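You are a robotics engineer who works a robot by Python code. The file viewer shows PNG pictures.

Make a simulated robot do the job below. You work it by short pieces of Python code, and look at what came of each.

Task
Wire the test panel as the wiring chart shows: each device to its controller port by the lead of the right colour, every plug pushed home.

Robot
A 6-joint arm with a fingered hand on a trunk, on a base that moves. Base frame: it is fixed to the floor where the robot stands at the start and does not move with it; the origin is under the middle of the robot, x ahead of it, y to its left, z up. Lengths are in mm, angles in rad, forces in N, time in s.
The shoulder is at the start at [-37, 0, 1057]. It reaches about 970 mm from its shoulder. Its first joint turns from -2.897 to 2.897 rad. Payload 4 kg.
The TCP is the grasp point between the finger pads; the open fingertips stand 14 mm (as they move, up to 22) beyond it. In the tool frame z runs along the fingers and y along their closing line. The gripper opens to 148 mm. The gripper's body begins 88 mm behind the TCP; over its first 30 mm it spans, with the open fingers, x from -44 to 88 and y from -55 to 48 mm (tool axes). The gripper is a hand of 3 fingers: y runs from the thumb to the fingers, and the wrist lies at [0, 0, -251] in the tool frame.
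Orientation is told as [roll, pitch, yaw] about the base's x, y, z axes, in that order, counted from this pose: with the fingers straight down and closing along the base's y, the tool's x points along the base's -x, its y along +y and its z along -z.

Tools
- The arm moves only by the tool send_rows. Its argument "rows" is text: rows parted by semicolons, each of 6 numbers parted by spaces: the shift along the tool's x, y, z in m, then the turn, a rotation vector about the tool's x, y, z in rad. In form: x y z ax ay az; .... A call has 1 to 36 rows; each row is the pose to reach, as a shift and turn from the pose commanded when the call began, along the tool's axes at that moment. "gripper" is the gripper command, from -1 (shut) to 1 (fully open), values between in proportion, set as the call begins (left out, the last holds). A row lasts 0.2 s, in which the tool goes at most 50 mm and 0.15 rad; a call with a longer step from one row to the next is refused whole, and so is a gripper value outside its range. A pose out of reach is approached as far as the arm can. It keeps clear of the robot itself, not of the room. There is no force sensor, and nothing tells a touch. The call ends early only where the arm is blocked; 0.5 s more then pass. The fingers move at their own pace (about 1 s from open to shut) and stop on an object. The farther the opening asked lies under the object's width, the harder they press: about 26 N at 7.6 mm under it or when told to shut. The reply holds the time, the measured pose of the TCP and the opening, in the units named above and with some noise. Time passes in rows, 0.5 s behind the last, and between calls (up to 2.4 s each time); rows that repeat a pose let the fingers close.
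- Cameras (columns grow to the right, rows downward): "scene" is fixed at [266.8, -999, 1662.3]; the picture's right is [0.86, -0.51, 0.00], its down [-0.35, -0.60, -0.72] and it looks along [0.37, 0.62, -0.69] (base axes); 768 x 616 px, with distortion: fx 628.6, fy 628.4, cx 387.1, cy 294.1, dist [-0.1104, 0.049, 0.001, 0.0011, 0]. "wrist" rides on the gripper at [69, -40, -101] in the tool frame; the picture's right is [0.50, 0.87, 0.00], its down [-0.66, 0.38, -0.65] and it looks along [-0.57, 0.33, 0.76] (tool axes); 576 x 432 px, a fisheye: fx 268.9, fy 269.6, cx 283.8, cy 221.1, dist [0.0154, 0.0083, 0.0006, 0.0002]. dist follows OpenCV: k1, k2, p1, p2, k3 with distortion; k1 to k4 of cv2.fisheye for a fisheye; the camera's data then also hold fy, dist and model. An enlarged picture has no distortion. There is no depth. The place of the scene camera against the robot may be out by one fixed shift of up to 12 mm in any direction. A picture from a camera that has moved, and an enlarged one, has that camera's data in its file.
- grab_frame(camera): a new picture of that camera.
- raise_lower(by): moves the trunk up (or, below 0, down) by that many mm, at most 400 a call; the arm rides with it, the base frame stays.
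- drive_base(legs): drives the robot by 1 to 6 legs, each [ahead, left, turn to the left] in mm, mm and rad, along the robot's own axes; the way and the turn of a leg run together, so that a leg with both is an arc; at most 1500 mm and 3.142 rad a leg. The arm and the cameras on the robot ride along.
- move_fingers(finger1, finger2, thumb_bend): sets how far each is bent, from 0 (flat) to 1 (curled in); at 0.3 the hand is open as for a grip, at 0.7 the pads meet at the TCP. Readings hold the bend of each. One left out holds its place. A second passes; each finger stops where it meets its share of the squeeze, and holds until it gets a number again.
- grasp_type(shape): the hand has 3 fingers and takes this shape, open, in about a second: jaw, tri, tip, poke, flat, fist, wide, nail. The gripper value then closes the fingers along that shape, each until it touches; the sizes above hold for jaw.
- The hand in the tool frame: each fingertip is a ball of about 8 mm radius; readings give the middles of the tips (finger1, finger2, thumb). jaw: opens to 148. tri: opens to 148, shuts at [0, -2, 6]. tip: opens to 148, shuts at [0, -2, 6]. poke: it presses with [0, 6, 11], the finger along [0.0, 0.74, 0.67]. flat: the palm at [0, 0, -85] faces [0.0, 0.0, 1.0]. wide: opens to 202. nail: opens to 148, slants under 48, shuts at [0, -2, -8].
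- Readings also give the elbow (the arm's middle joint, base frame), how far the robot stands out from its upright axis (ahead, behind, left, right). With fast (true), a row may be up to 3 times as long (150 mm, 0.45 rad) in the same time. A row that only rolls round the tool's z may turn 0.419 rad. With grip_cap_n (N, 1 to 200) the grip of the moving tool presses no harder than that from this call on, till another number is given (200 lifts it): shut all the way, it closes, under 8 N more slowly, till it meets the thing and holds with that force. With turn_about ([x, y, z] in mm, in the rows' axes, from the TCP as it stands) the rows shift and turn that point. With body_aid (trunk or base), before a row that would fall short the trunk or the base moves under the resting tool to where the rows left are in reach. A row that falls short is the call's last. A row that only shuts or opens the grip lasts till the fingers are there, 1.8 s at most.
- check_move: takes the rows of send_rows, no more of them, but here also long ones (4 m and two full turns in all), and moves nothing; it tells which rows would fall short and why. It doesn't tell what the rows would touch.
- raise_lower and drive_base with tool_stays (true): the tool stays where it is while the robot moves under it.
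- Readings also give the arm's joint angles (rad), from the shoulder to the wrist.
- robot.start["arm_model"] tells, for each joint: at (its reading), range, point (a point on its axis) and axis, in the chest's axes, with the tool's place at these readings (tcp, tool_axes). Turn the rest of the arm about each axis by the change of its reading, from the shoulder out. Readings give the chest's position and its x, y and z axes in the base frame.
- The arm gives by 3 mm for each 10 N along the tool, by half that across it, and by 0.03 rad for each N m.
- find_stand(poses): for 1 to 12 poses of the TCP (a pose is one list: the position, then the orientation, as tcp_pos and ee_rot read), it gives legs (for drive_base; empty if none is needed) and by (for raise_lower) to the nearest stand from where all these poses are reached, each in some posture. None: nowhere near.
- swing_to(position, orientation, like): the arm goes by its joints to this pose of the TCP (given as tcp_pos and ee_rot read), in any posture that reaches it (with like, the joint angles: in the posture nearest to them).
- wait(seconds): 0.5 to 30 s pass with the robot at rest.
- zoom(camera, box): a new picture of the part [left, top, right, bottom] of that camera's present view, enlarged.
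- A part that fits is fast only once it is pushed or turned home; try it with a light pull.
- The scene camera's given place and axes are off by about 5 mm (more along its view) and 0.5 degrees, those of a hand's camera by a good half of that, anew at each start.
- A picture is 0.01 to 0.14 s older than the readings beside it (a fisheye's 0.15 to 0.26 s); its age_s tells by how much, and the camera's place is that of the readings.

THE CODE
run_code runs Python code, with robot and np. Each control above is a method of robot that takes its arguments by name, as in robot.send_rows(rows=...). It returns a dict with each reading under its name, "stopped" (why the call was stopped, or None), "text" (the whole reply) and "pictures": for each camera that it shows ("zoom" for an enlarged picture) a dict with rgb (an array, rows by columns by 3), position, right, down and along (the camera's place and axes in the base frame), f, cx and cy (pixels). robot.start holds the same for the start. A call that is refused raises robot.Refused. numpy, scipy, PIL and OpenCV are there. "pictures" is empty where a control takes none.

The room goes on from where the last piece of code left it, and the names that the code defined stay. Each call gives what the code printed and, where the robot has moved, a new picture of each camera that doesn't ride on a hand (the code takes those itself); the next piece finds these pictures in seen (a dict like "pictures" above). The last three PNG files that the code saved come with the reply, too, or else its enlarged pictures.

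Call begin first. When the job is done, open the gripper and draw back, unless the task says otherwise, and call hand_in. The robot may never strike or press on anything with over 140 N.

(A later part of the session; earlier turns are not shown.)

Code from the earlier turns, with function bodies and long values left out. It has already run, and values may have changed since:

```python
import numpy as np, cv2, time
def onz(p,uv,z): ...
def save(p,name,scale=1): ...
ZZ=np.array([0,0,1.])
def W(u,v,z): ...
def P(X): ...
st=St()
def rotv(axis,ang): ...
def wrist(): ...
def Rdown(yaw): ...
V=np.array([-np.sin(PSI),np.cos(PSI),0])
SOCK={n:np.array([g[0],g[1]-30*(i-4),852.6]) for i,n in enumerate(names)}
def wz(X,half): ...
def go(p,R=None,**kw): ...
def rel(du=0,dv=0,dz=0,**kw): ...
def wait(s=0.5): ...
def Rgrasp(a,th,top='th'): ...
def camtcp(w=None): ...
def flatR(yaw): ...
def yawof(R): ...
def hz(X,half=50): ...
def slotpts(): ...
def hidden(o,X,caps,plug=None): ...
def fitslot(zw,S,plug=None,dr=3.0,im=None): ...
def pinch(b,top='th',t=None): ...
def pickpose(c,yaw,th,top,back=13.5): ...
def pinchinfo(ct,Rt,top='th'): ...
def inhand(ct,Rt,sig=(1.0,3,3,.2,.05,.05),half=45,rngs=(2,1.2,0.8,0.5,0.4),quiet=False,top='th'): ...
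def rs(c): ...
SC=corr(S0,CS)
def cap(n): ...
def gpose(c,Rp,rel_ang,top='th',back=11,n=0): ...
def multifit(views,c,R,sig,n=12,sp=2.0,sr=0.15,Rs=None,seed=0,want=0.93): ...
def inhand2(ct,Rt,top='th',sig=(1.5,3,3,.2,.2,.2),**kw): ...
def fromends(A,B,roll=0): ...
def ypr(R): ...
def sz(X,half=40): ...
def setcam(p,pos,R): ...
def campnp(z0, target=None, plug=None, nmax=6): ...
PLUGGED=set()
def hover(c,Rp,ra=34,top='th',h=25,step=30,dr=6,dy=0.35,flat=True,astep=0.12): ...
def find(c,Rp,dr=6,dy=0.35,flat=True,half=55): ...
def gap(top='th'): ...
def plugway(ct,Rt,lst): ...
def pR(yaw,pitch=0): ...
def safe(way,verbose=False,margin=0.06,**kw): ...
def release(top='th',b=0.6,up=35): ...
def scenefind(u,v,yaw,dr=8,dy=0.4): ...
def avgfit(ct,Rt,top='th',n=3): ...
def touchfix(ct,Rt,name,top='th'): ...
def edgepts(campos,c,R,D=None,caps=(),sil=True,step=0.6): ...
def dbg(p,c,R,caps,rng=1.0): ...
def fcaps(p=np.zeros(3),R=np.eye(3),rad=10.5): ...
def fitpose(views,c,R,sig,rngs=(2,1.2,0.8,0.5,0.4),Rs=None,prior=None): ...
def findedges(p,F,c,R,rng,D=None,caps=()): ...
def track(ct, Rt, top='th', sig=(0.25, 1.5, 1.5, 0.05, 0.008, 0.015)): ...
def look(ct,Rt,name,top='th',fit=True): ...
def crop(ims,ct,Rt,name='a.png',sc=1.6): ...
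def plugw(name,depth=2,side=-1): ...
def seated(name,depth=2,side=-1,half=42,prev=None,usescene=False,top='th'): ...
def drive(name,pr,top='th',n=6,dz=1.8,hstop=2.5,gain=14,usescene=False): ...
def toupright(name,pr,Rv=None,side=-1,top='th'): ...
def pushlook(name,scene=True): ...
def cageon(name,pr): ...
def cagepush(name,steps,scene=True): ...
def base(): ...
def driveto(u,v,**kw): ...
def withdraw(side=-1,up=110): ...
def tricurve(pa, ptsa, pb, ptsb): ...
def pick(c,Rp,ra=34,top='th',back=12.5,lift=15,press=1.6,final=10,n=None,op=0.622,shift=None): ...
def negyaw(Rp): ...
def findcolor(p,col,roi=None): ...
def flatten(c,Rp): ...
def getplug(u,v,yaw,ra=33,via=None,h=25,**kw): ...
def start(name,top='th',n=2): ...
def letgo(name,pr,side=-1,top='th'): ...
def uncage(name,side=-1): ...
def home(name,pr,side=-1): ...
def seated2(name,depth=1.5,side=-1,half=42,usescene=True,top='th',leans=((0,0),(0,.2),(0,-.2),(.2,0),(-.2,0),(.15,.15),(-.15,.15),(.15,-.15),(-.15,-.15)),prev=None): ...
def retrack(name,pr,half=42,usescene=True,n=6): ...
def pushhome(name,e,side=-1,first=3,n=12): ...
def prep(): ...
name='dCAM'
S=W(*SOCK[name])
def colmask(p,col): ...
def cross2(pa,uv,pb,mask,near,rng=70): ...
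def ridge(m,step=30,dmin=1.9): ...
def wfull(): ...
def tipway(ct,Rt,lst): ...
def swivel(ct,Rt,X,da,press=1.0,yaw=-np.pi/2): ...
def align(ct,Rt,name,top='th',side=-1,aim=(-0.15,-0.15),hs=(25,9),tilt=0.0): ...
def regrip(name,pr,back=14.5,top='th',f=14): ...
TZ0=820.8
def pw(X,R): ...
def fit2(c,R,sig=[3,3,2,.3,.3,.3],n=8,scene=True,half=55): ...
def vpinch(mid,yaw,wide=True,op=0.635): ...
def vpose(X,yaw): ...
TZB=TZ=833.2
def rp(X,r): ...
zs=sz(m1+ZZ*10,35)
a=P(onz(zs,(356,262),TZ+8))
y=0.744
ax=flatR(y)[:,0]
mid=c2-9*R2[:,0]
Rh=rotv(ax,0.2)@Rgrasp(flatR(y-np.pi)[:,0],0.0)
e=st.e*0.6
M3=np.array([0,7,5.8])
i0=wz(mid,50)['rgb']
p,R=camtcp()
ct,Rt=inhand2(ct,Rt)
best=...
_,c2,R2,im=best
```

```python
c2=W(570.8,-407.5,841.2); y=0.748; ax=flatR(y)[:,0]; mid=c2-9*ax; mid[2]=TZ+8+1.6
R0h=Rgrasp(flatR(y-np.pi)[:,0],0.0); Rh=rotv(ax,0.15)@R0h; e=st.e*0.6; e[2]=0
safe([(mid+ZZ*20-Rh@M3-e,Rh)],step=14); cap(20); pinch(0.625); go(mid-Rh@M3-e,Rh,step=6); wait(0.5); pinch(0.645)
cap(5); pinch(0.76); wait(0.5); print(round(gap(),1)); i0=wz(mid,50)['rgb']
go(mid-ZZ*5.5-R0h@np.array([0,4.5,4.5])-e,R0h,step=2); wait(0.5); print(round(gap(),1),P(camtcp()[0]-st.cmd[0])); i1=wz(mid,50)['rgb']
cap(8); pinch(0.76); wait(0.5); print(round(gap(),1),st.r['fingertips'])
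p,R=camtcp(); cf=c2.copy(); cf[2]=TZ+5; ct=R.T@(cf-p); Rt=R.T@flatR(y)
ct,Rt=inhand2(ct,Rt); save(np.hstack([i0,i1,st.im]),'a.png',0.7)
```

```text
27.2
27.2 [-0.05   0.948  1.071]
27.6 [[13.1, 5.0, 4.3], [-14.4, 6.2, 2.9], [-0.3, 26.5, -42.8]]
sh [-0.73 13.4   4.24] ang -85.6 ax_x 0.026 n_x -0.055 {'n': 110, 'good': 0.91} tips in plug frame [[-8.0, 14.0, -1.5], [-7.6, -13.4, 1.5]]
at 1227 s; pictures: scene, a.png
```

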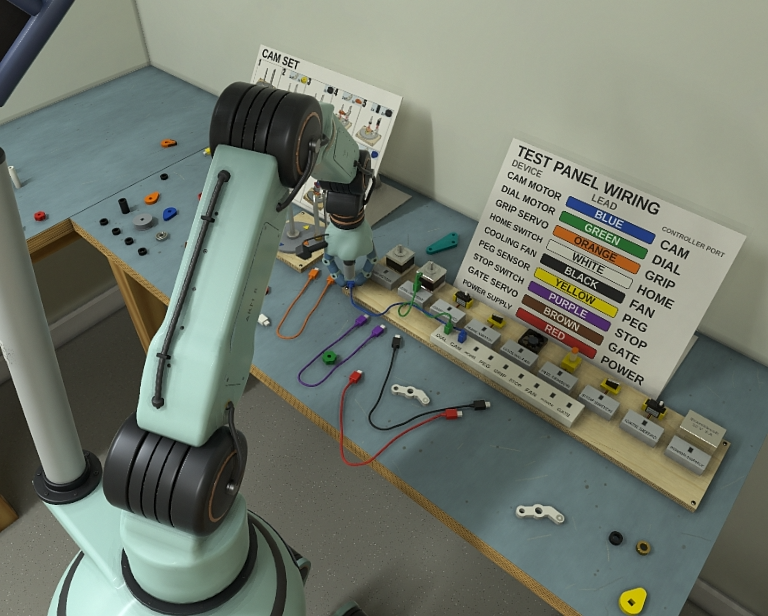

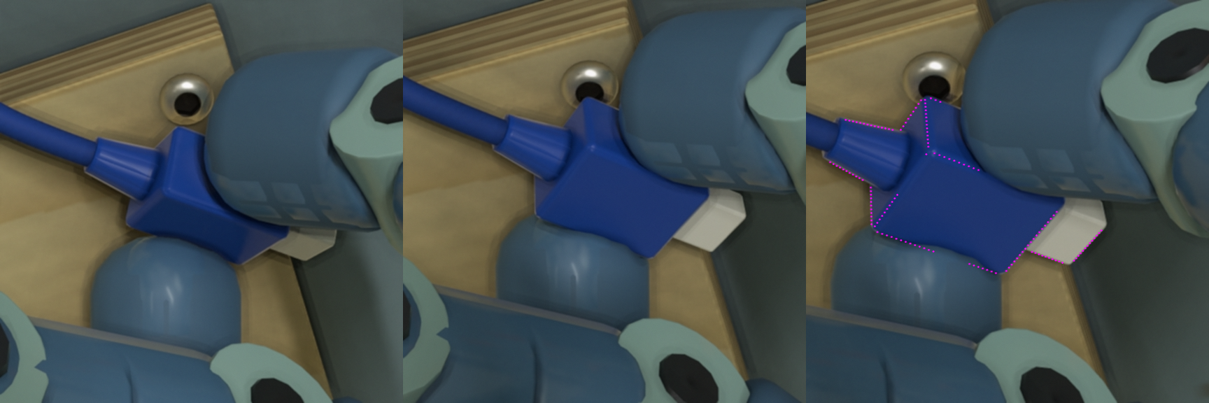

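```python
rel(dz=14,step=4); cap(10); pinch(0.76); wait(0.5); print(gap())
y1=1.3; R1=Rgrasp(flatR(y1-np.pi)[:,0],0.0); ax=flatR(y1)[:,0]; m1=W(566,-432,TZ)
way=[rp(W(560,-410,885),0),rp(W(560,-405,925),-0.5),rp(W(560,-405,930),-0.95),rp(W(560,-410,900),-0.3),rp(m1+ZZ*25,0),rp(m1+ZZ*8,0)]
safe(way,step=10,astep=0.09); wait(0.5); print(gap())
release(b=0.6,up=32); rel(-8,12,0); wait(0.5)
zs=sz(m1+ZZ*10,35); save(zs,'a.png'); save(wz(m1+ZZ*5,70),'b.png')
```

```text
26.40416633790963
26.103448048102763
at 1245 s; pictures: scene, a.png, b.png
```

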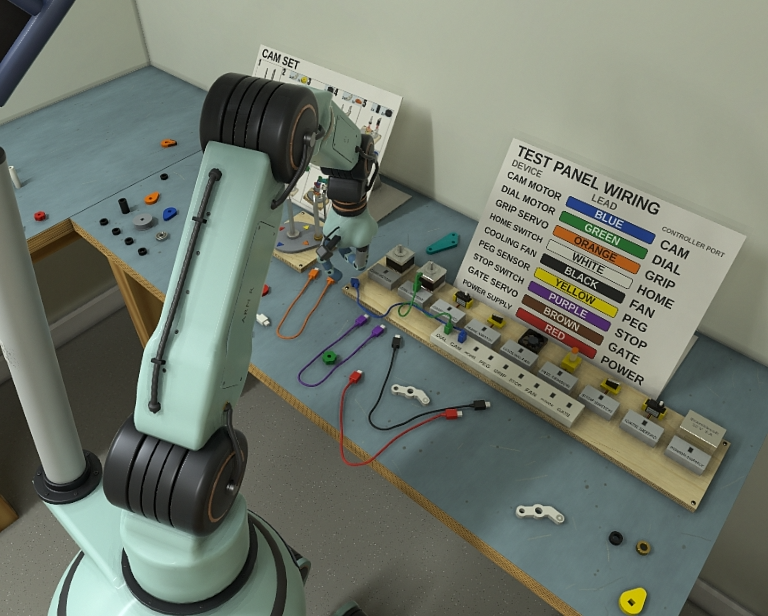

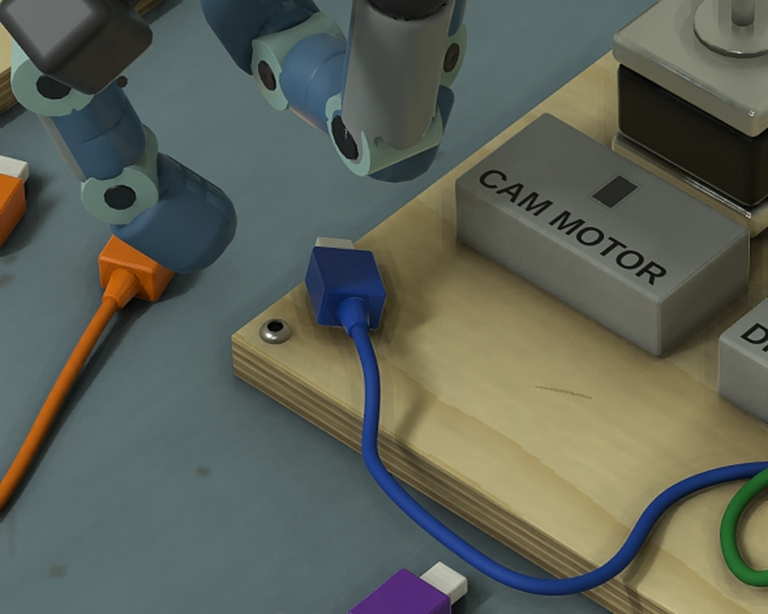

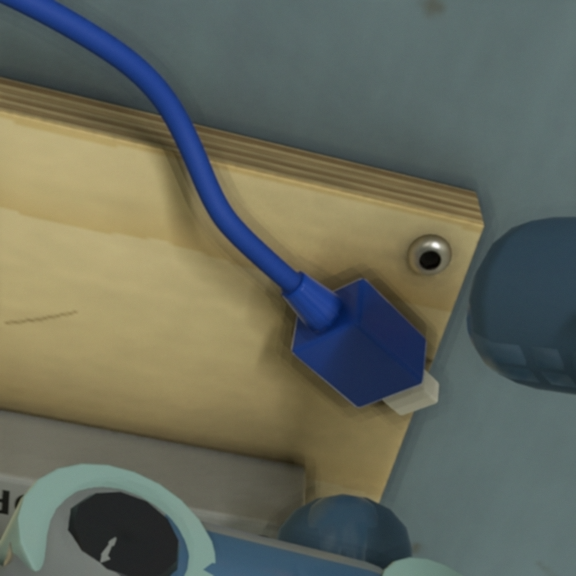

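```python
a=P(onz(zs,(338,262),TZ+6)); print(a); best=None
for r,pt in ((0.0,0.0),(0.3,0.3),(0,0.3)):
    c3,R3=fit2(W(a[0],a[1],TZ+6),pR(1.0,pt)@rotv([1,0,0],r),sig=[3,3,2,.3,.3,.3],n=5)
    if best is None or st.info['good']>best[0]: best=(st.info['good'],c3,R3,st.im)
_,c2,R2,im=best; save(im,'a.png')
```

```text
[ 573.925 -411.197  839.2  ]
[ 572.  -413.8  843.2] [0.92  0.156 0.284] {'n': 296, 'good': 0.67}
[ 571.9 -413.9  843.2] [0.918 0.159 0.285] {'n': 296, 'good': 0.63}
[ 571.9 -413.9  843.2] [0.919 0.159 0.285] {'n': 296, 'good': 0.66}
at 1245 s; pictures: a.png
```

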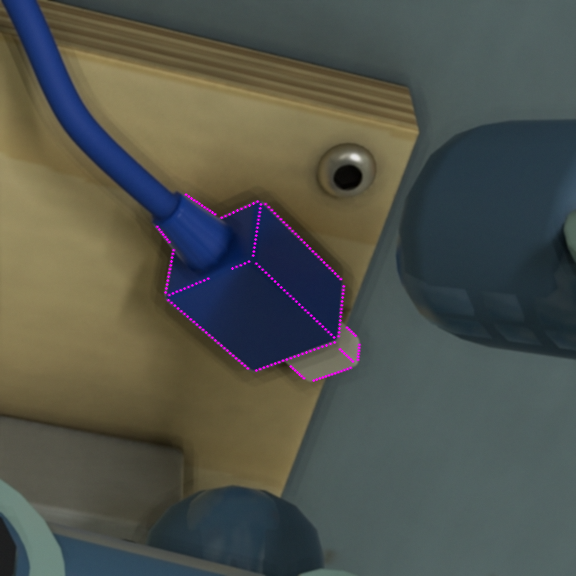

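```python
Rp=pR(0.92,0.16)@rotv([1,0,0],0.15); p,R=gpose(c2,Rp,33,'th',12.5,0)
pv,Rv=gpose(c2,flatR(1.57),85,'th',12.5,0); p2,R2_=gpose(c2,flatR(1.57),45,'th',12.5,0)
way=[(pv+ZZ*75,st.cmd[1]),vpose(W(565,-420,915),-3.3),(pv+ZZ*75,Rv),(p2+ZZ*70,R2_),(p+ZZ*55,R),(p+ZZ*26,R)]
safe(way,free=True,verbose=True,step=25); wait(0.5)
c3,R3=fit2(c2,R2,sig=[2,2,2,.1,.1,.1],n=5); save(st.im,'a.png'); save(sz(c2,30),'b.png')
```

```text
[[-0.42  0.46  0.    1.55 -0.09  0.98 -0.83  0.  ]
 [-0.42  0.45  0.    1.56 -0.09  0.97 -0.46  0.  ]
 [-0.42  0.45  0.    1.58 -0.09  0.96 -0.1   0.  ]
 [-0.43  0.44  0.    1.59 -0.09  0.95  0.27  0.  ]
 [-0.43  0.44  0.    1.6  -0.09  0.94  0.64  0.  ]
 [-0.42  0.44  0.    1.59 -0.06  0.95  0.96  0.  ]
 [-0.4   0.45  0.    1.58 -0.03  0.95  1.28  0.  ]
 [-0.39  0.44  0.    1.58 -0.    0.94  1.61  0.  ]
 [-0.38  0.44  0.    1.58  0.02  0.92  1.94  0.  ]
 [-0.22  0.41  0.    1.71  0.54  0.83  1.43  0.  ]
 [-0.07  0.46  0.    1.77  1.01  0.97  0.93  0.  ]
 [-0.07  0.39  0.    1.97  1.31  0.78  0.94  0.  ]
 [-0.13  0.34  0.    2.14  1.73  0.62  0.87  0.  ]] [-0.12  0.41  0.    2.14  1.82  0.63  0.75  0.  ]
[ 573.2 -413.8  839.5] [0.932 0.158 0.273] {'n': 128, 'good': 0.55}
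at 1255 s; pictures: scene, a.png, b.png
```

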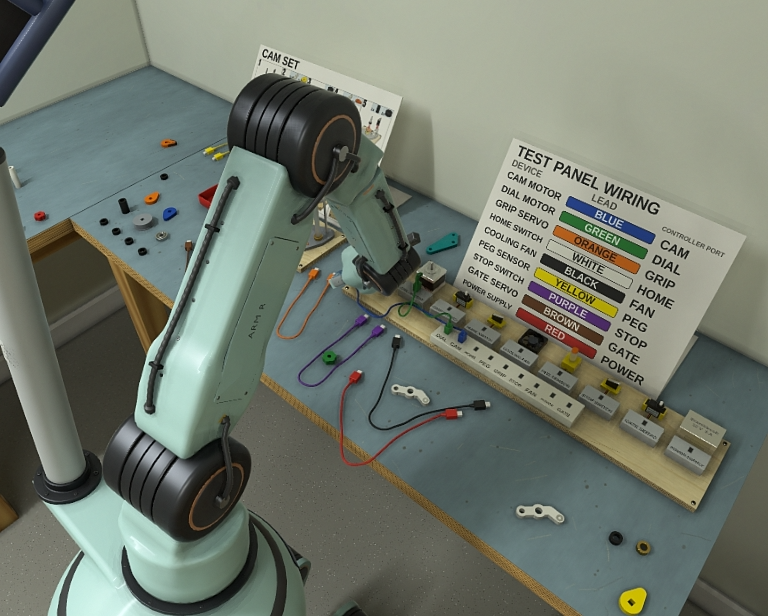

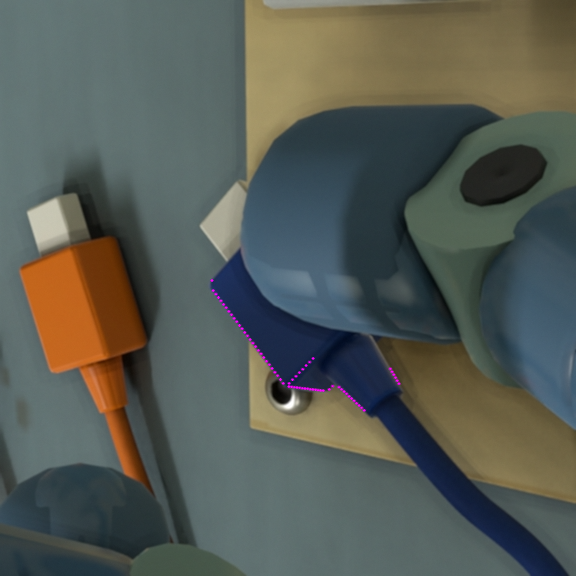

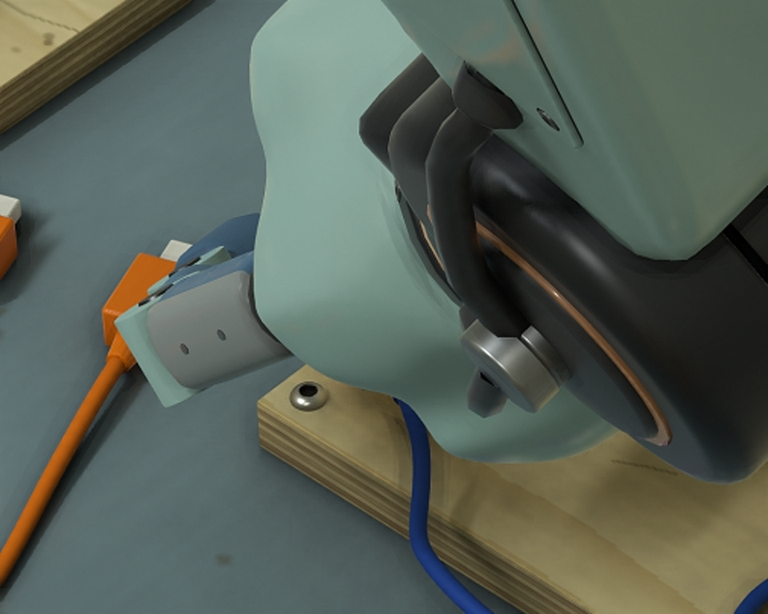

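```python
c3,R3=fit2(c3,R3,sig=[2,2,0.3,.05,.05,.05],n=3,scene=False)
c3[2]=839.9; Rp=pR(yawof(R3),0.16)@rotv([1,0,0],0.15)
ct,Rt=pick(c3,Rp,33,n=0.4,back=13); save(st.im,'a.png')
```

```text
[ 573.1 -413.8  839.4] [0.935 0.16  0.27 ] {'n': 61, 'good': 0.98}
ez [-0.  -0.1] at table 1.0 6 26.9; 26.3
sh [-0.54 -1.78 18.04] ang 34.2 ax_x -0.009 n_x 0.153 {'n': 113, 'good': 0.95} tips in plug frame [[-15.3, -13.4, 2.6], [-15.5, 12.7, -1.1]]
at 1268 s; pictures: scene, a.png
```

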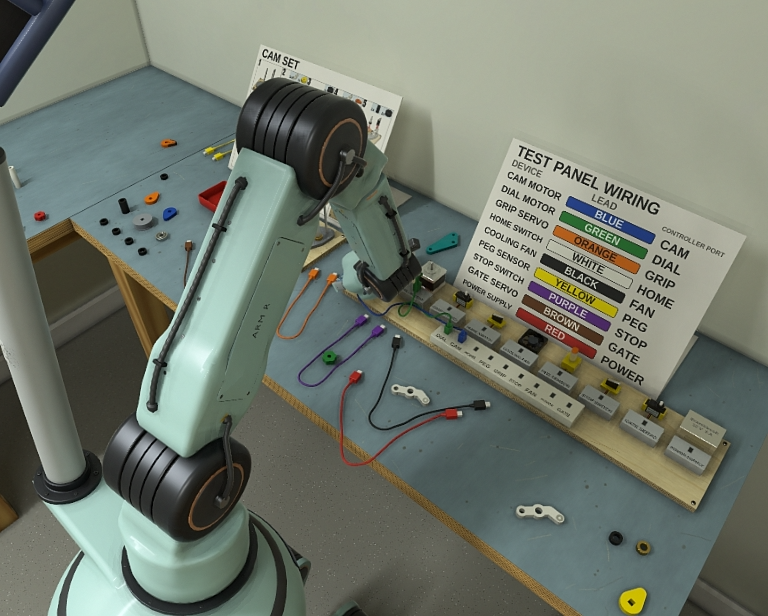

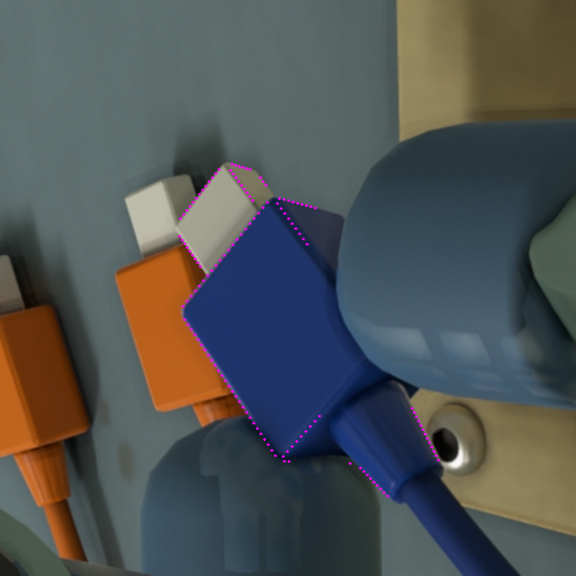

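```python
TZ=TZ0
zs=sz(W(600,-230,890),55); save(zs,'a.png'); save(cv2.resize(SC['rgb'][150:290,230:405],None,fx=4,fy=4,interpolation=cv2.INTER_CUBIC),'b.png')
for px in [(291,233),(320,238),(327,232)]: print(P(onz(SC,px,843)).round(0))
UP=pR(np.pi/2,np.pi/2); (p,R),=plugway(ct,Rt,[(S+ZZ*2,UP)])
for x in [(0,0,-251),(0,-55,-88),(0,-55,-118),(0,-60,-180),(0,-65,-251),(69,-40,-101),(0,-21,-42)]: print(x,P(p+R@np.array(x)).round(0))
```

```text
[ 590. -216.  843.]
[ 618. -274.  843.]
[ 641. -271.  843.]
(0, 0, -251) [ 596. -304. 1078.]
(0, -55, -88) [ 604. -349.  912.]
(0, -55, -118) [ 602. -333.  937.]
(0, -60, -180) [ 595. -294.  986.]
(0, -65, -251) [ 588. -251. 1042.]
(69, -40, -101) [ 673. -344.  932.]
(0, -21, -42) [ 613. -402.  893.]
at 1268 s; pictures: a.png, b.png
```

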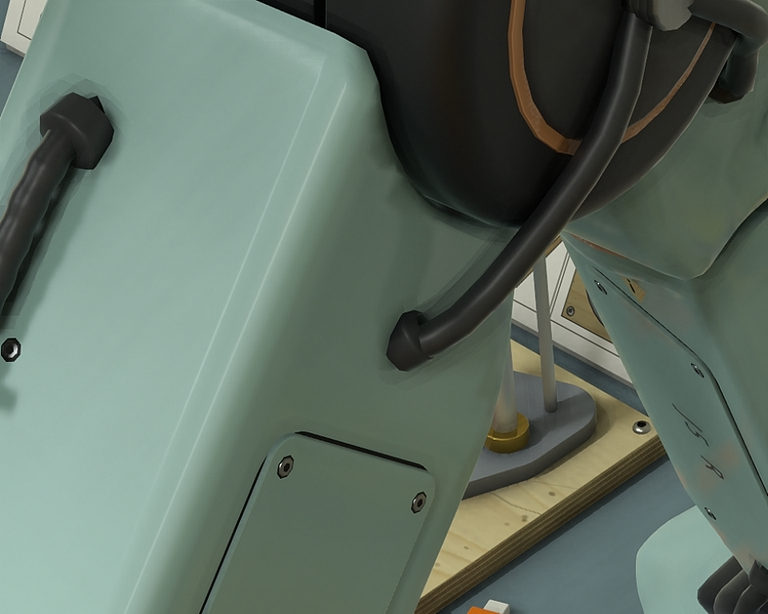

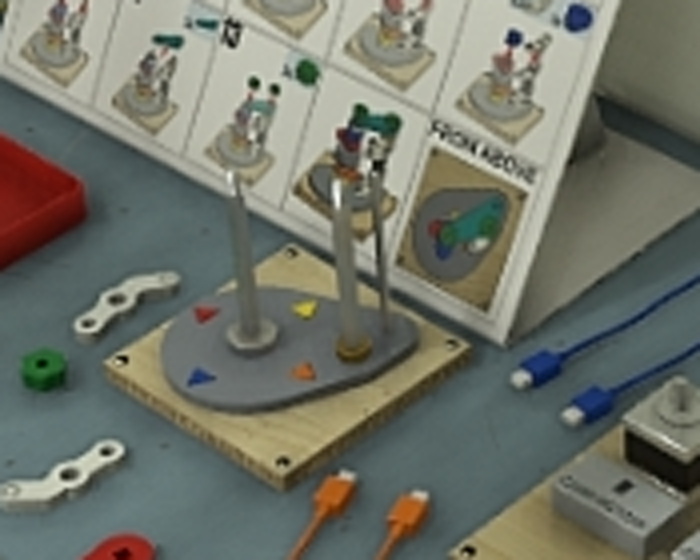

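```python
for b,t in [((318,237.5),(314.5,195.75)),((326.5,232),(324,190)),((293,233.5),(288,193))]:
    B=onz(SC,b,843); zz=np.arange(850,1000.); d=[np.linalg.norm(onz(SC,t,z)[:2]-B[:2]) for z in zz]; print(P(B).round(0),zz[np.argmin(d)],min(d).round(1))
way=plugway(ct,Rt,[(W(570,-425,890),pR(1.2,0.2)),(W(585,-445,915),pR(1.57,0.7)),(W(605,-452,925),pR(1.57,1.2)),(S+ZZ*55,UP)])
safe(way,verbose=True,step=14,astep=0.07); wait(0.5)
ct,Rt=inhand2(ct,Rt); save(st.im,'a.png'); save(wrist(),'b.png',1.3)
```

```text
[ 616. -270.  843.] 948.0 0.6
[ 640. -270.  843.] 949.0 1.6
[ 591. -221.  843.] 945.0 0.4
[[-0.11  0.41  0.    2.13  1.75  0.63  0.65  0.  ]
 [-0.11  0.38  0.    2.12  1.66  0.62  0.6   0.  ]
 [-0.1   0.34  0.    2.11  1.58  0.6   0.54  0.  ]
 [-0.13  0.33  0.    2.02  1.21  0.56  0.83  0.  ]
 [-0.16  0.32  0.    1.93  0.85  0.58  1.11  0.  ]
 [-0.2   0.33  0.    1.83  0.54  0.65  1.34  0.  ]
 [-0.24  0.36  0.    1.73  0.31  0.75  1.48  0.  ]
 [-0.31  0.38  0.    1.65  0.03  0.82  1.74  0.  ]
 [-0.39  0.43  0.    1.56 -0.19  0.93  1.94  0.  ]
 [-0.45  0.49  0.    1.46 -0.36  1.07  2.07  0.  ]
 [-0.52  0.6   0.    1.35 -0.52  1.22  2.18  0.  ]
 [-0.57  0.72  0.    1.22 -0.65  1.38  2.23  0.  ]] [-0.57  0.72  0.    1.22 -0.65  1.38  2.23  0.  ]
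sh [-0.59 -3.56 17.46] ang 42.6 ax_x 0.014 n_x 0.144 {'n': 123, 'good': 0.98} tips in plug frame [[-15.5, -13.7, 3.1], [-16.2, 12.4, -0.4]]
at 1275 s; pictures: scene, a.png, b.png
```

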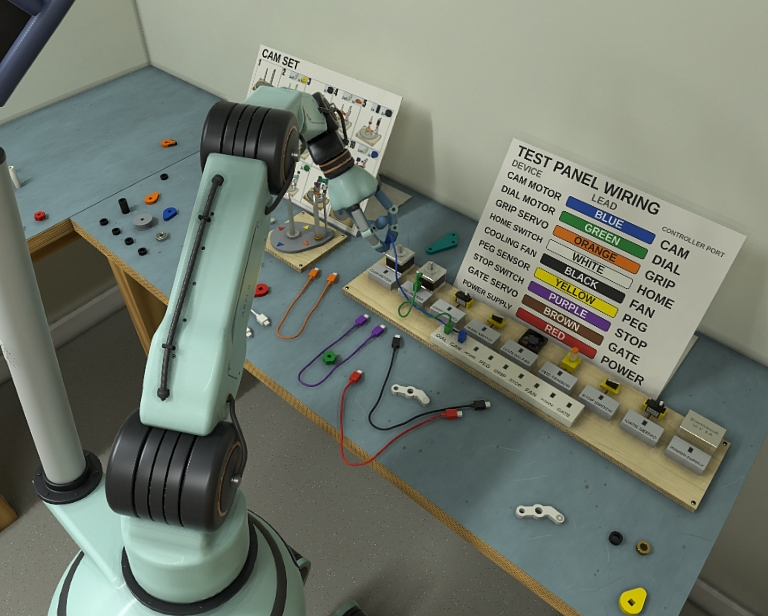

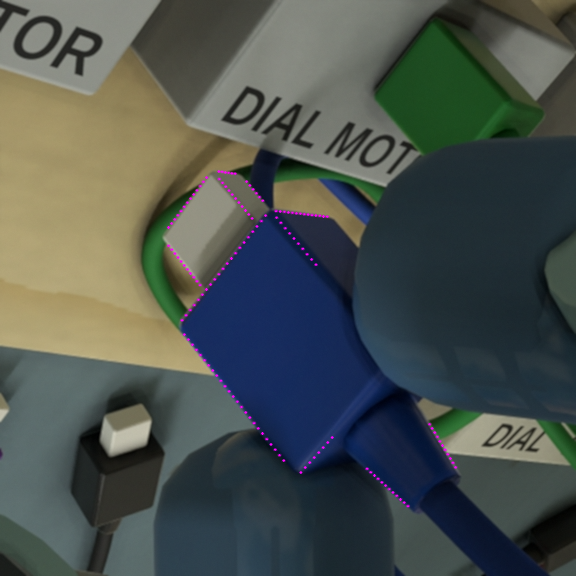

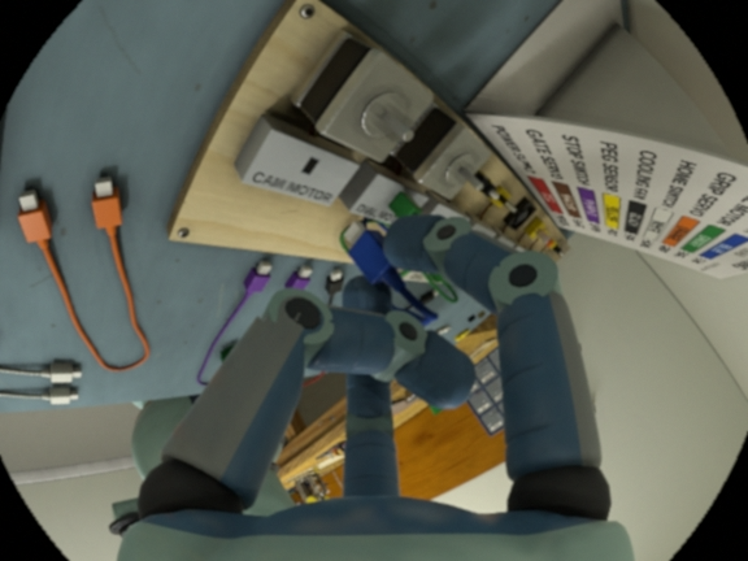

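```python
ct,Rt=align(ct,Rt,name,side=1,aim=(0.15,0.15),tilt=0.12); save(sz(W(610,-380,900),70),'b.png')
```

```text
sh [-0.3  -3.34 17.05] ang 40.7 ax_x 0.01 n_x 0.137 {'n': 122, 'good': 0.98} tips in plug frame [[-15.1, -13.5, 2.3], [-15.8, 12.6, -1.0]]
avgfit [-0.53 -3.25 17.47] sd [0.11 0.05 0.19] {'n': 124, 'good': 0.95} tips in plug frame [[-15.4, -13.7, 2.7], [-16.0, 12.4, -0.6]]
avgfit [-0.62 -2.9  17.77] sd [0.02 0.01 0.04] {'n': 118, 'good': 1.0} tips in plug frame [[-15.6, -13.6, 2.8], [-15.9, 12.5, -0.7]]
tip [-1.24 -2.58  9.59] diff [-1.15 -1.87  0.66] lean [-0.008  0.085] tw 0.012 moved [0.12 0.06 0.07] 0.99 pnp 1 0.01 True
tip [0.9  1.02 4.83] diff [-0.4 -1.   1.5] lean [0.    0.123] tw 0.004 moved [0.22 0.14 0.03] 0.99 pnp 1 0.0 True
tip [-0.1   0.06  2.03] diff [-0.8  -1.27  0.99] lean [0.    0.124] tw 0.003 moved [0.23 0.16 0.03] 0.98 pnp 1 0.0 True
tip [-0.14  0.09  2.02] diff [-1.04 -1.31  1.47] lean [0.    0.124] tw 0.003 moved [0.25 0.16 0.05] 0.95 pnp 1 0.0 True
tip [ 0.27  0.59 -0.76] diff [-0.84 -0.85  0.92] lean [0.    0.124] tw 0.004 moved [0.68 0.61 0.48] 0.95 pnp 1 0.0 True
tip [ 1.57  1.12 -1.19] diff [ 0.47 -0.32  1.68] lean [0.001 0.124] tw 0.004 moved [0.71 0.7  0.69] 0.98 pnp 0 None False
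at 1283 s; pictures: scene, a.png, b.png
```

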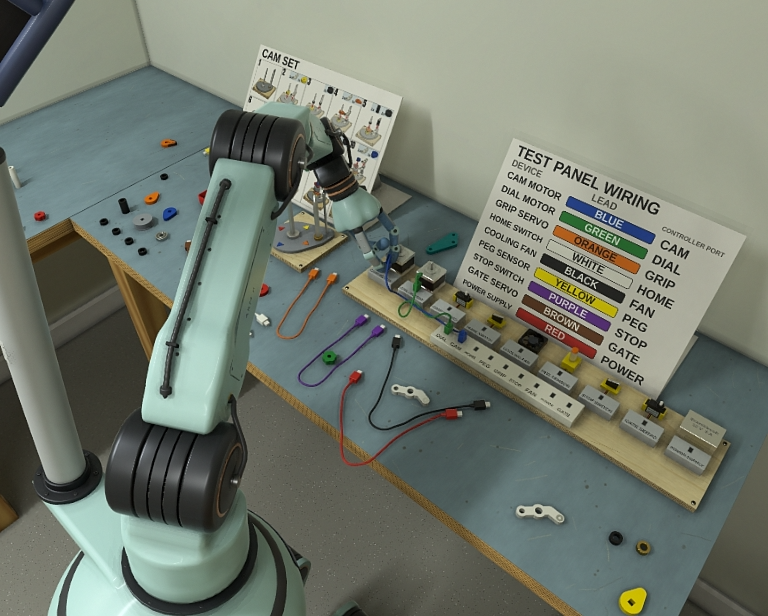

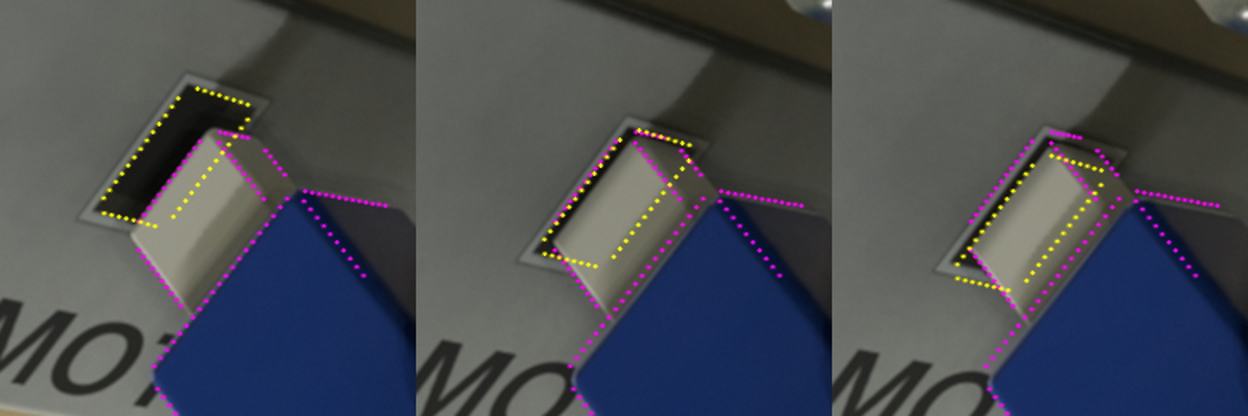

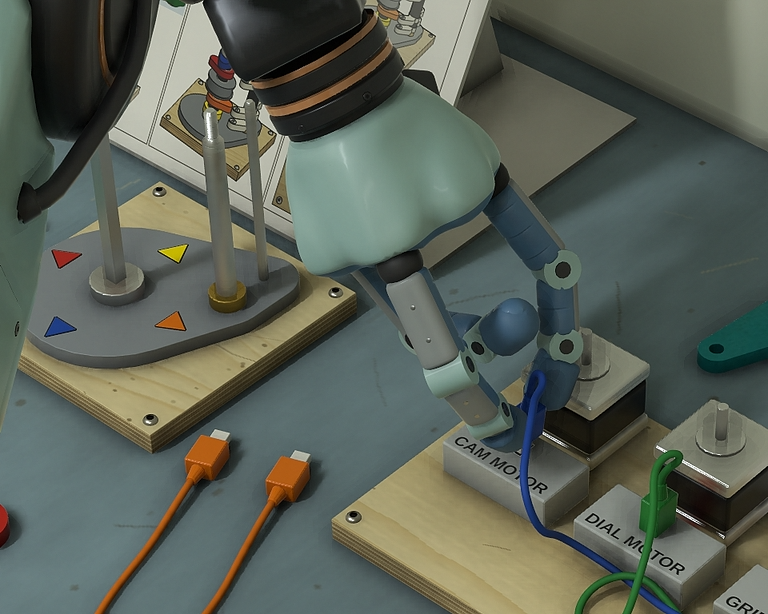

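```python
src='''
def upright(ct,Rt,name,side,tilt):
    ims=[]; arm=8-((np.array(st.r['fingertips'])[:2].mean(0)-ct)@Rt)[0]; n=int(np.ceil(arm*tilt/1.6))
    for i in range(n):
        rel(0,side*arm*tilt/n,0,step=1.6); wait(0.5); ct,Rt=look(ct,Rt,name); ims.append(st.im)
    crop(ims,ct,Rt,'b.png',sc=1.4); return ct,Rt
def start(name,top='th',n=2,side=-1,hs=5.3):
    pr=seated(name,1.5,side,top=top); ims=[st.im]
    rel(np.clip(st.lean[0]*16,-1.5,1.5),np.clip(st.lean[1]*16,-1.5,1.5)-side*0.4,0); cap(14); pinch(0.76,top); wait(0.5); pr=seated(name,prev=pr,top=top)
    for i in range(n):
        l=st.lean; rel(np.clip(l[0]*14,-1.5,1.5),np.clip(l[1]*14,-1.5,1.5),-1.2 if np.abs(l).max()<0.12 else 0,step=3); wait(0.5)
        pr=seated(name,prev=pr,top=top)
        if st.h<hs and np.abs(st.lean).max()<0.08: break
    ims.append(st.im); st.ims=ims; return pr
'''
open('lib22.py','a').write(src); exec(src)
ct,Rt=upright(ct,Rt,name,1,0.11)
pr=start(name,side=1,n=4,hs=3.5); save(np.hstack(st.ims),'a.png',0.9)
```

```text
tip [ 1.8   0.35 -0.98] diff [ 0.62 -0.73  1.22] lean [0.008 0.078] tw -0.0 moved [1.59 1.36 0.92] 1.0 pnp 0 None False
tip [ 0.9   0.73 -0.87] diff [-0.28 -1.66  1.33] lean [0.007 0.078] tw -0.0 moved [0.14 0.09 0.12] 0.99 pnp 1 0.0 True
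dCAM sh [ 1.3 -0.5  4.8] lean [-0.018  0.04 ] tw 0.0 0.92 give [ 1.  -1.1 -0.2] pinch [-15.8  -0.9   2.1] gap 26.3 pnp 0
dCAM sh [ 1.1 -0.2  4.2] lean [-0.014 -0.041] tw -0.04 0.95 give [ 1.1 -1.3 -0.1] pinch [-15.9  -1.1   2.4] gap 23.9 pnp 0
dCAM sh [ 1.1 -0.1  4.3] lean [-0.007 -0.043] tw -0.04 0.95 give [ 1.1 -0.6  0.7] pinch [-15.6  -0.8   1.6] gap 24.2 pnp 0
dCAM sh [ 1.  -0.6  5.5] lean [0.018 0.009] tw -0.04 0.95 give [ 0.2 -2.   1.8] pinch [-14.5  -0.6   0.4] gap 24.7 pnp 0
dCAM sh [ 1.  -0.7  4.4] lean [ 0.008 -0.009] tw -0.05 0.95 give [ 0.5 -1.9  0.7] pinch [-13.3  -0.7   0.4] gap 24.1 pnp 0
dCAM sh [ 1.1 -0.5  4.4] lean [ 0.016 -0.016] tw -0.06 0.97 give [ 0.4 -1.3  1.4] pinch [-12.8  -0.8   0.6] gap 24.1 pnp 0
at 1292 s; pictures: scene, b.png, a.png
```

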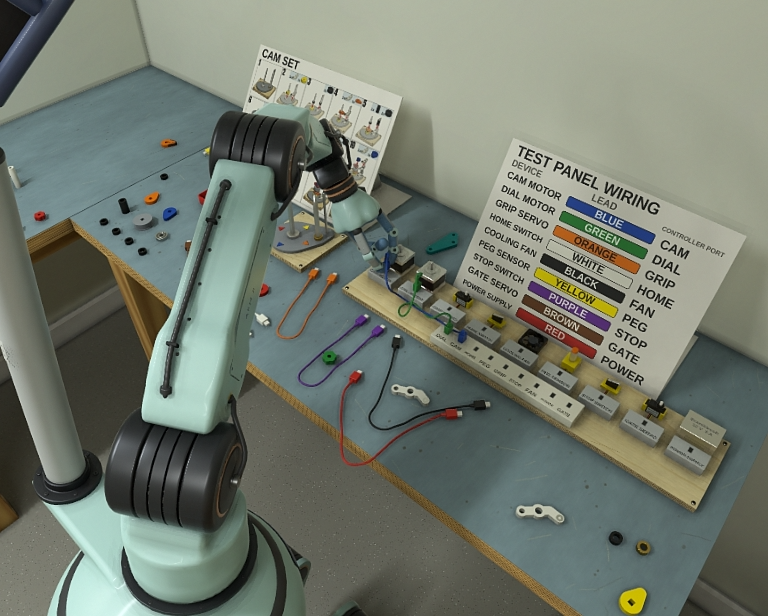

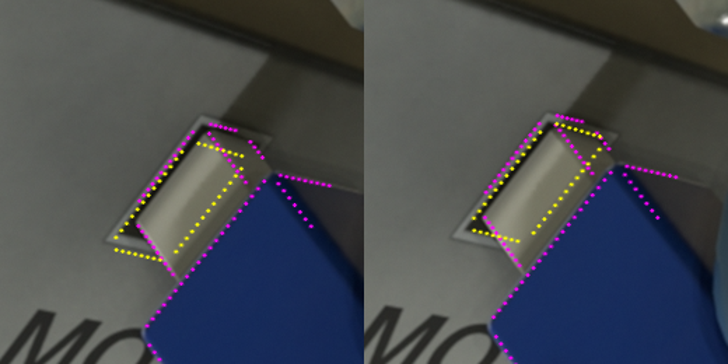

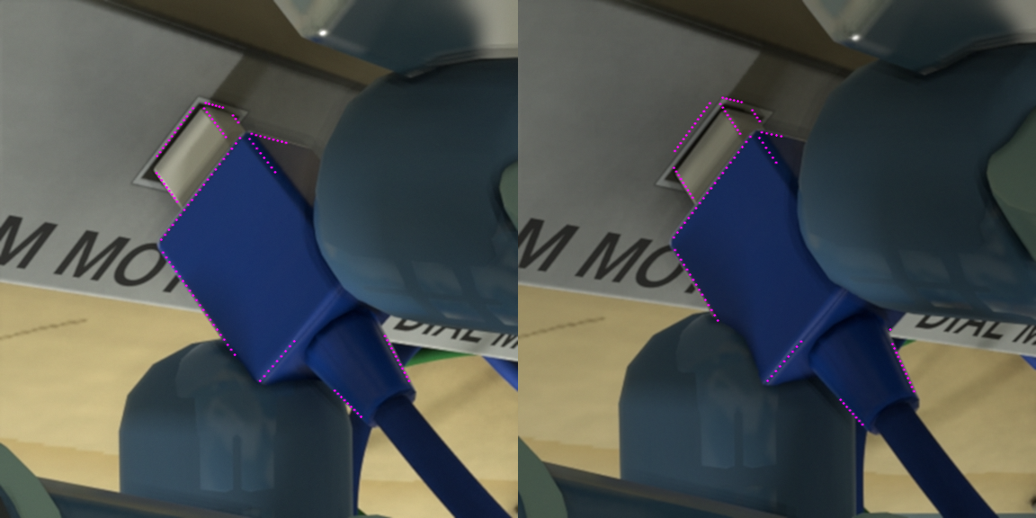

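```python
src='''
def toupright(name,pr,Rv=None,side=-1,top='th'):
    S=W(*SOCK[name]); Rv=Rdown(0 if side<0 else np.pi) if Rv is None else Rv
    rel(0,side*26,12,step=10); cap(20); pinch(0.61,top,t=0.6); wait(0.5)
    h=(pr[0]-S)[2]+18+11+5.5
    safe([(S+ZZ*(h+3)+W(0,side*28,0),Rv)],step=15,astep=0.1)
    go(S+ZZ*h+W(0,side*3,0),Rv,step=8); wait(0.5)
    return retrack(name,pr,usescene=st.usescene)
def finish(name,pr,side=-1):
    ims=[st.im]
    if st.h>8.5 or np.abs(st.lean).max()>0.3 or st.info['good']<0.6: save(st.im,'a.png'); raise RuntimeError('check the standing plug')
    cageon(name,pr); ims+=pushhome(name,P(st.e)[2]); pr=uncage(name,side); ims.append(st.im); save(np.hstack(ims),'a.png',0.55); return pr
def home(name,pr,side=-1,Rv=None): return finish(name,toupright(name,pr,Rv,side),side)
'''
open('lib22.py','a').write(src); exec(src)
pr=letgo(name,pr,side=1); pr=toupright(name,pr,side=1); save(st.im,'a.png')
```

```text
dCAM sh [-0.6 -0.3  5.3] lean [ 0.286 -0.038] tw -0.02 0.95 give [ 1.2 -1.9  0.4] pinch [-22.7 -10.5  -0.9] gap 42.2 pnp 0
dCAM sh [-0.4 -2.8  6.8] lean [0.29  0.339] tw 0.34 0.78 cone [ -7.6 -11.3  29.2] tips [[21.2, -11.1, 33.8], [-21.0, -10.4, 33.9], [0.7, 27.5, 34.9]]
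at 1307 s; pictures: scene, a.png
```

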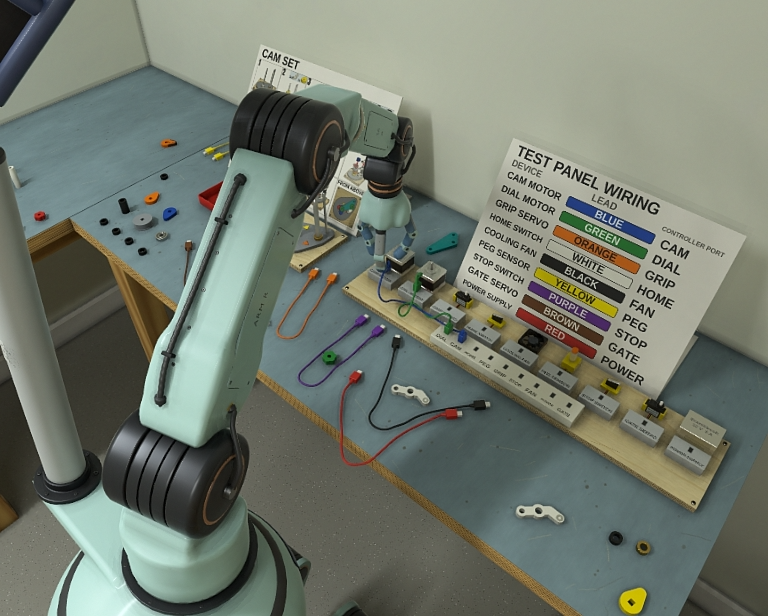

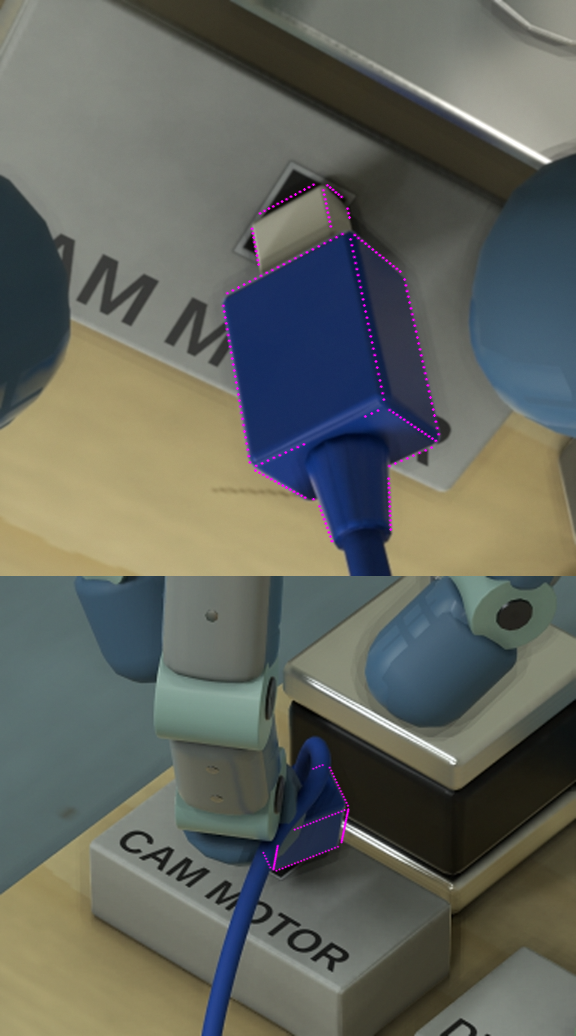

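```python
src='''
def repinch(name,pr,ra=15,back=13.5,side=-1,op=0.635,nn=0.0):
    c,Rp=pr
    if Rp[:,2]@V*side<0: Rp=Rp@np.diag([1,-1,-1.])
    R=Rp@Rgrasp(np.array([1.,0,0]),np.radians(90-ra)); p=c+Rp@np.array([-back,0,nn])-R@np.array([0,4.8,4.6]); e=st.ptool[0]-st.cmd[0]
    cap(20); pinch(op); safe([(p-e*0.7+ZZ*8,R),(p-e*0.7,R)],step=4,astep=0.06); wait(0.5)
    return (c,Rp)
'''
open('lib22.py','a').write(src); exec(src)
pr=repinch(name,pr,ra=22,side=1); pr=retrack(name,pr); save(st.im,'a.png')
p,R=st.ptool; print((np.array([p+R@t for t in np.array(st.r['fingertips'])])-pr[0])@pr[1])
```

```text
dCAM sh [ 3.2 -3.8  6.6] lean [0.108 0.343] tw 0.47 0.53 cone [  0.5 -12.4  29.9] tips [[8.5, -20.2, 19.1], [-23.8, -4.4, 15.2], [8.9, 21.2, 20.7]]
[[-16.719 -11.522  -6.397]
 [-11.171  23.955 -10.175]
 [ -3.959   7.968  27.843]]
at 1311 s; pictures: scene, a.png
```

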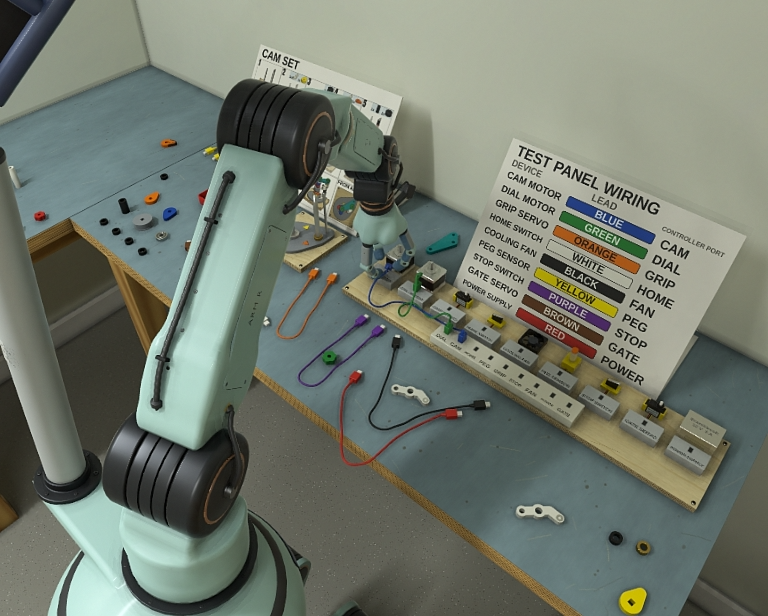

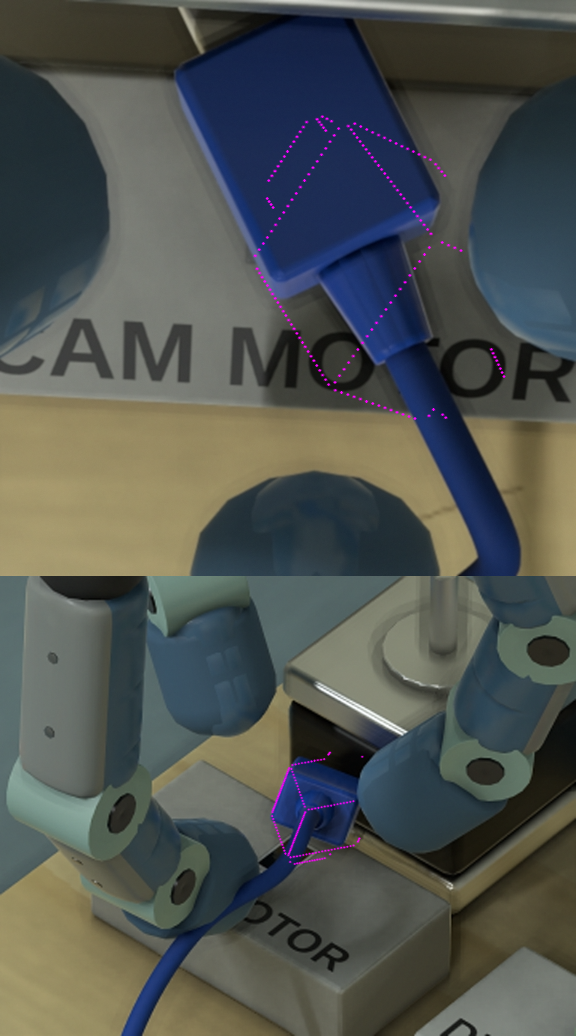

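```python
PLUGGED.discard(name)
cap(20); pinch(0.6,t=0.55); p,R=st.cmd
safe([(p+W(-6,14,4),R),(p+W(-8,24,28),R),(S+W(-8,10,62),Rdown(np.pi+0.3))],step=6,astep=0.07); wait(0.5)
zs=sz(S+ZZ*10,28); zw=wz(S+ZZ*8,70); save(zs,'a.png'); save(zw,'b.png')
```

```text
at 1317 s; pictures: scene, a.png, b.png
```

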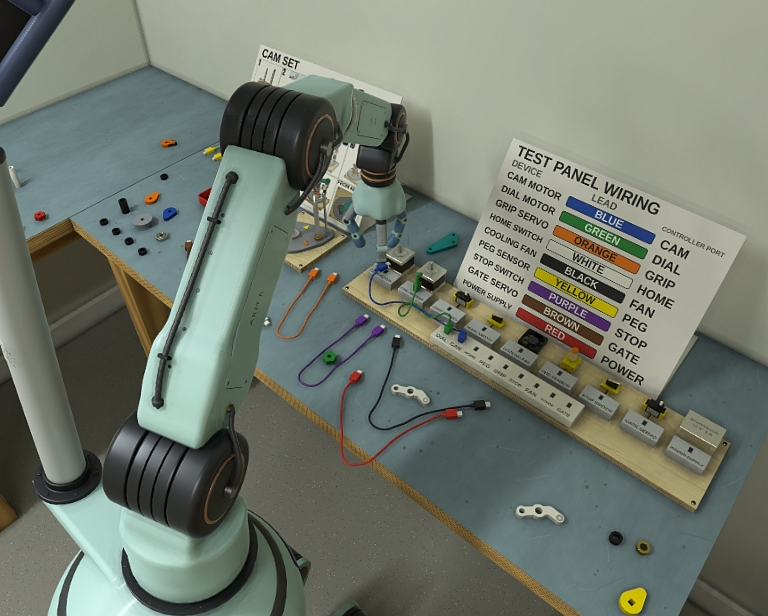

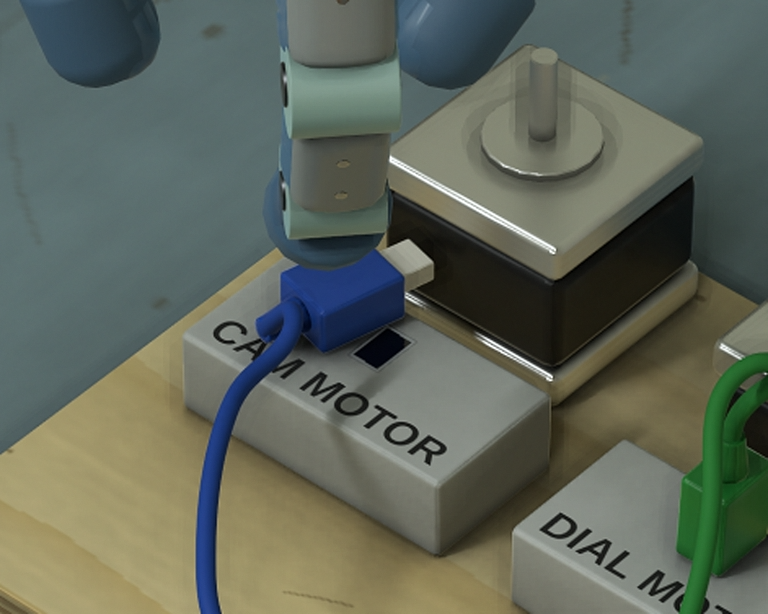

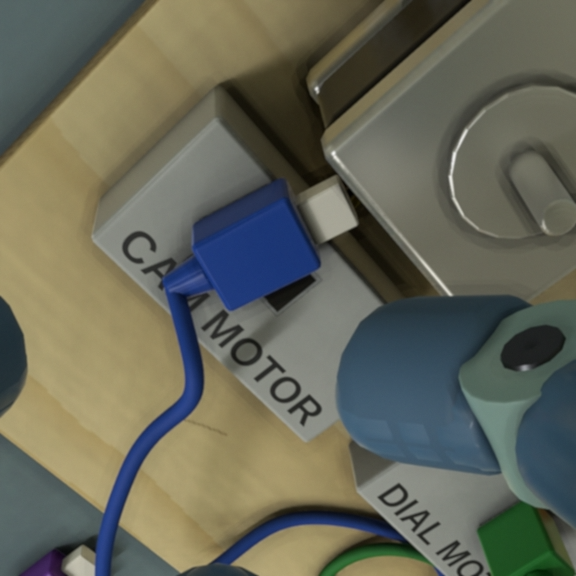

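```python
c2,R2=fit2(W(*P(onz(zs,(390,268),858))),flatR(-0.35),sig=[3,3,1.5,.1,.1,.3],n=8); save(st.im,'a.png')
safe([(S+W(-20,10,110),Rdown(np.pi-0.2)),(S+W(-20,10,110),Rdown(-1.6)),(S+W(-20,10,110),Rdown(0))],free=True)
prep(); pinch(0.655); TH=[]
for b in (1.0,0.95,0.9,0.87,0.84,0.81,0.78,0.75):
    pinch(None,t=b); TH.append((st.r['bend'][2],*st.r['fingertips'][2][1:])); print(b,st.r['bend'],st.r['fingertips'])
    if b in (0.87,): save(sz(st.cmd[0]+ZZ*15,35),'b.png')
pinch(None,t=1.0)
```

```text
[ 633.  -443.2  857.4] [-0.262 -0.008  0.056] {'n': 317, 'good': 0.88}
1.0 [0.65, 0.65, 1.0] [[15.2, 8.7, 5.8], [-14.8, 8.9, 5.8], [0.7, 29.5, -38.0]]
0.95 [0.65, 0.65, 0.97] [[15.2, 8.7, 5.8], [-14.8, 8.9, 5.8], [0.0, 25.6, -28.7]]
0.9 [0.65, 0.65, 0.9] [[15.2, 8.7, 5.8], [-14.8, 8.9, 5.8], [0.6, 21.2, -21.2]]
0.87 [0.65, 0.65, 0.87] [[15.2, 8.7, 5.8], [-14.8, 8.9, 5.8], [0.6, 18.2, -18.3]]
0.84 [0.65, 0.65, 0.86] [[15.2, 8.7, 5.8], [-14.8, 8.9, 5.8], [0.2, 17.0, -18.0]]
0.81 [0.65, 0.65, 0.83] [[15.2, 8.7, 5.8], [-14.8, 8.9, 5.8], [-0.2, 13.6, -15.4]]
0.78 [0.65, 0.65, 0.81] [[15.2, 8.7, 5.8], [-14.8, 8.9, 5.8], [-0.1, 10.3, -12.7]]
0.75 [0.65, 0.65, 0.8] [[15.2, 8.7, 5.8], [-14.8, 8.9, 5.8], [0.1, 5.1, -5.4]]
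at 1340 s; pictures: scene, a.png, b.png
```

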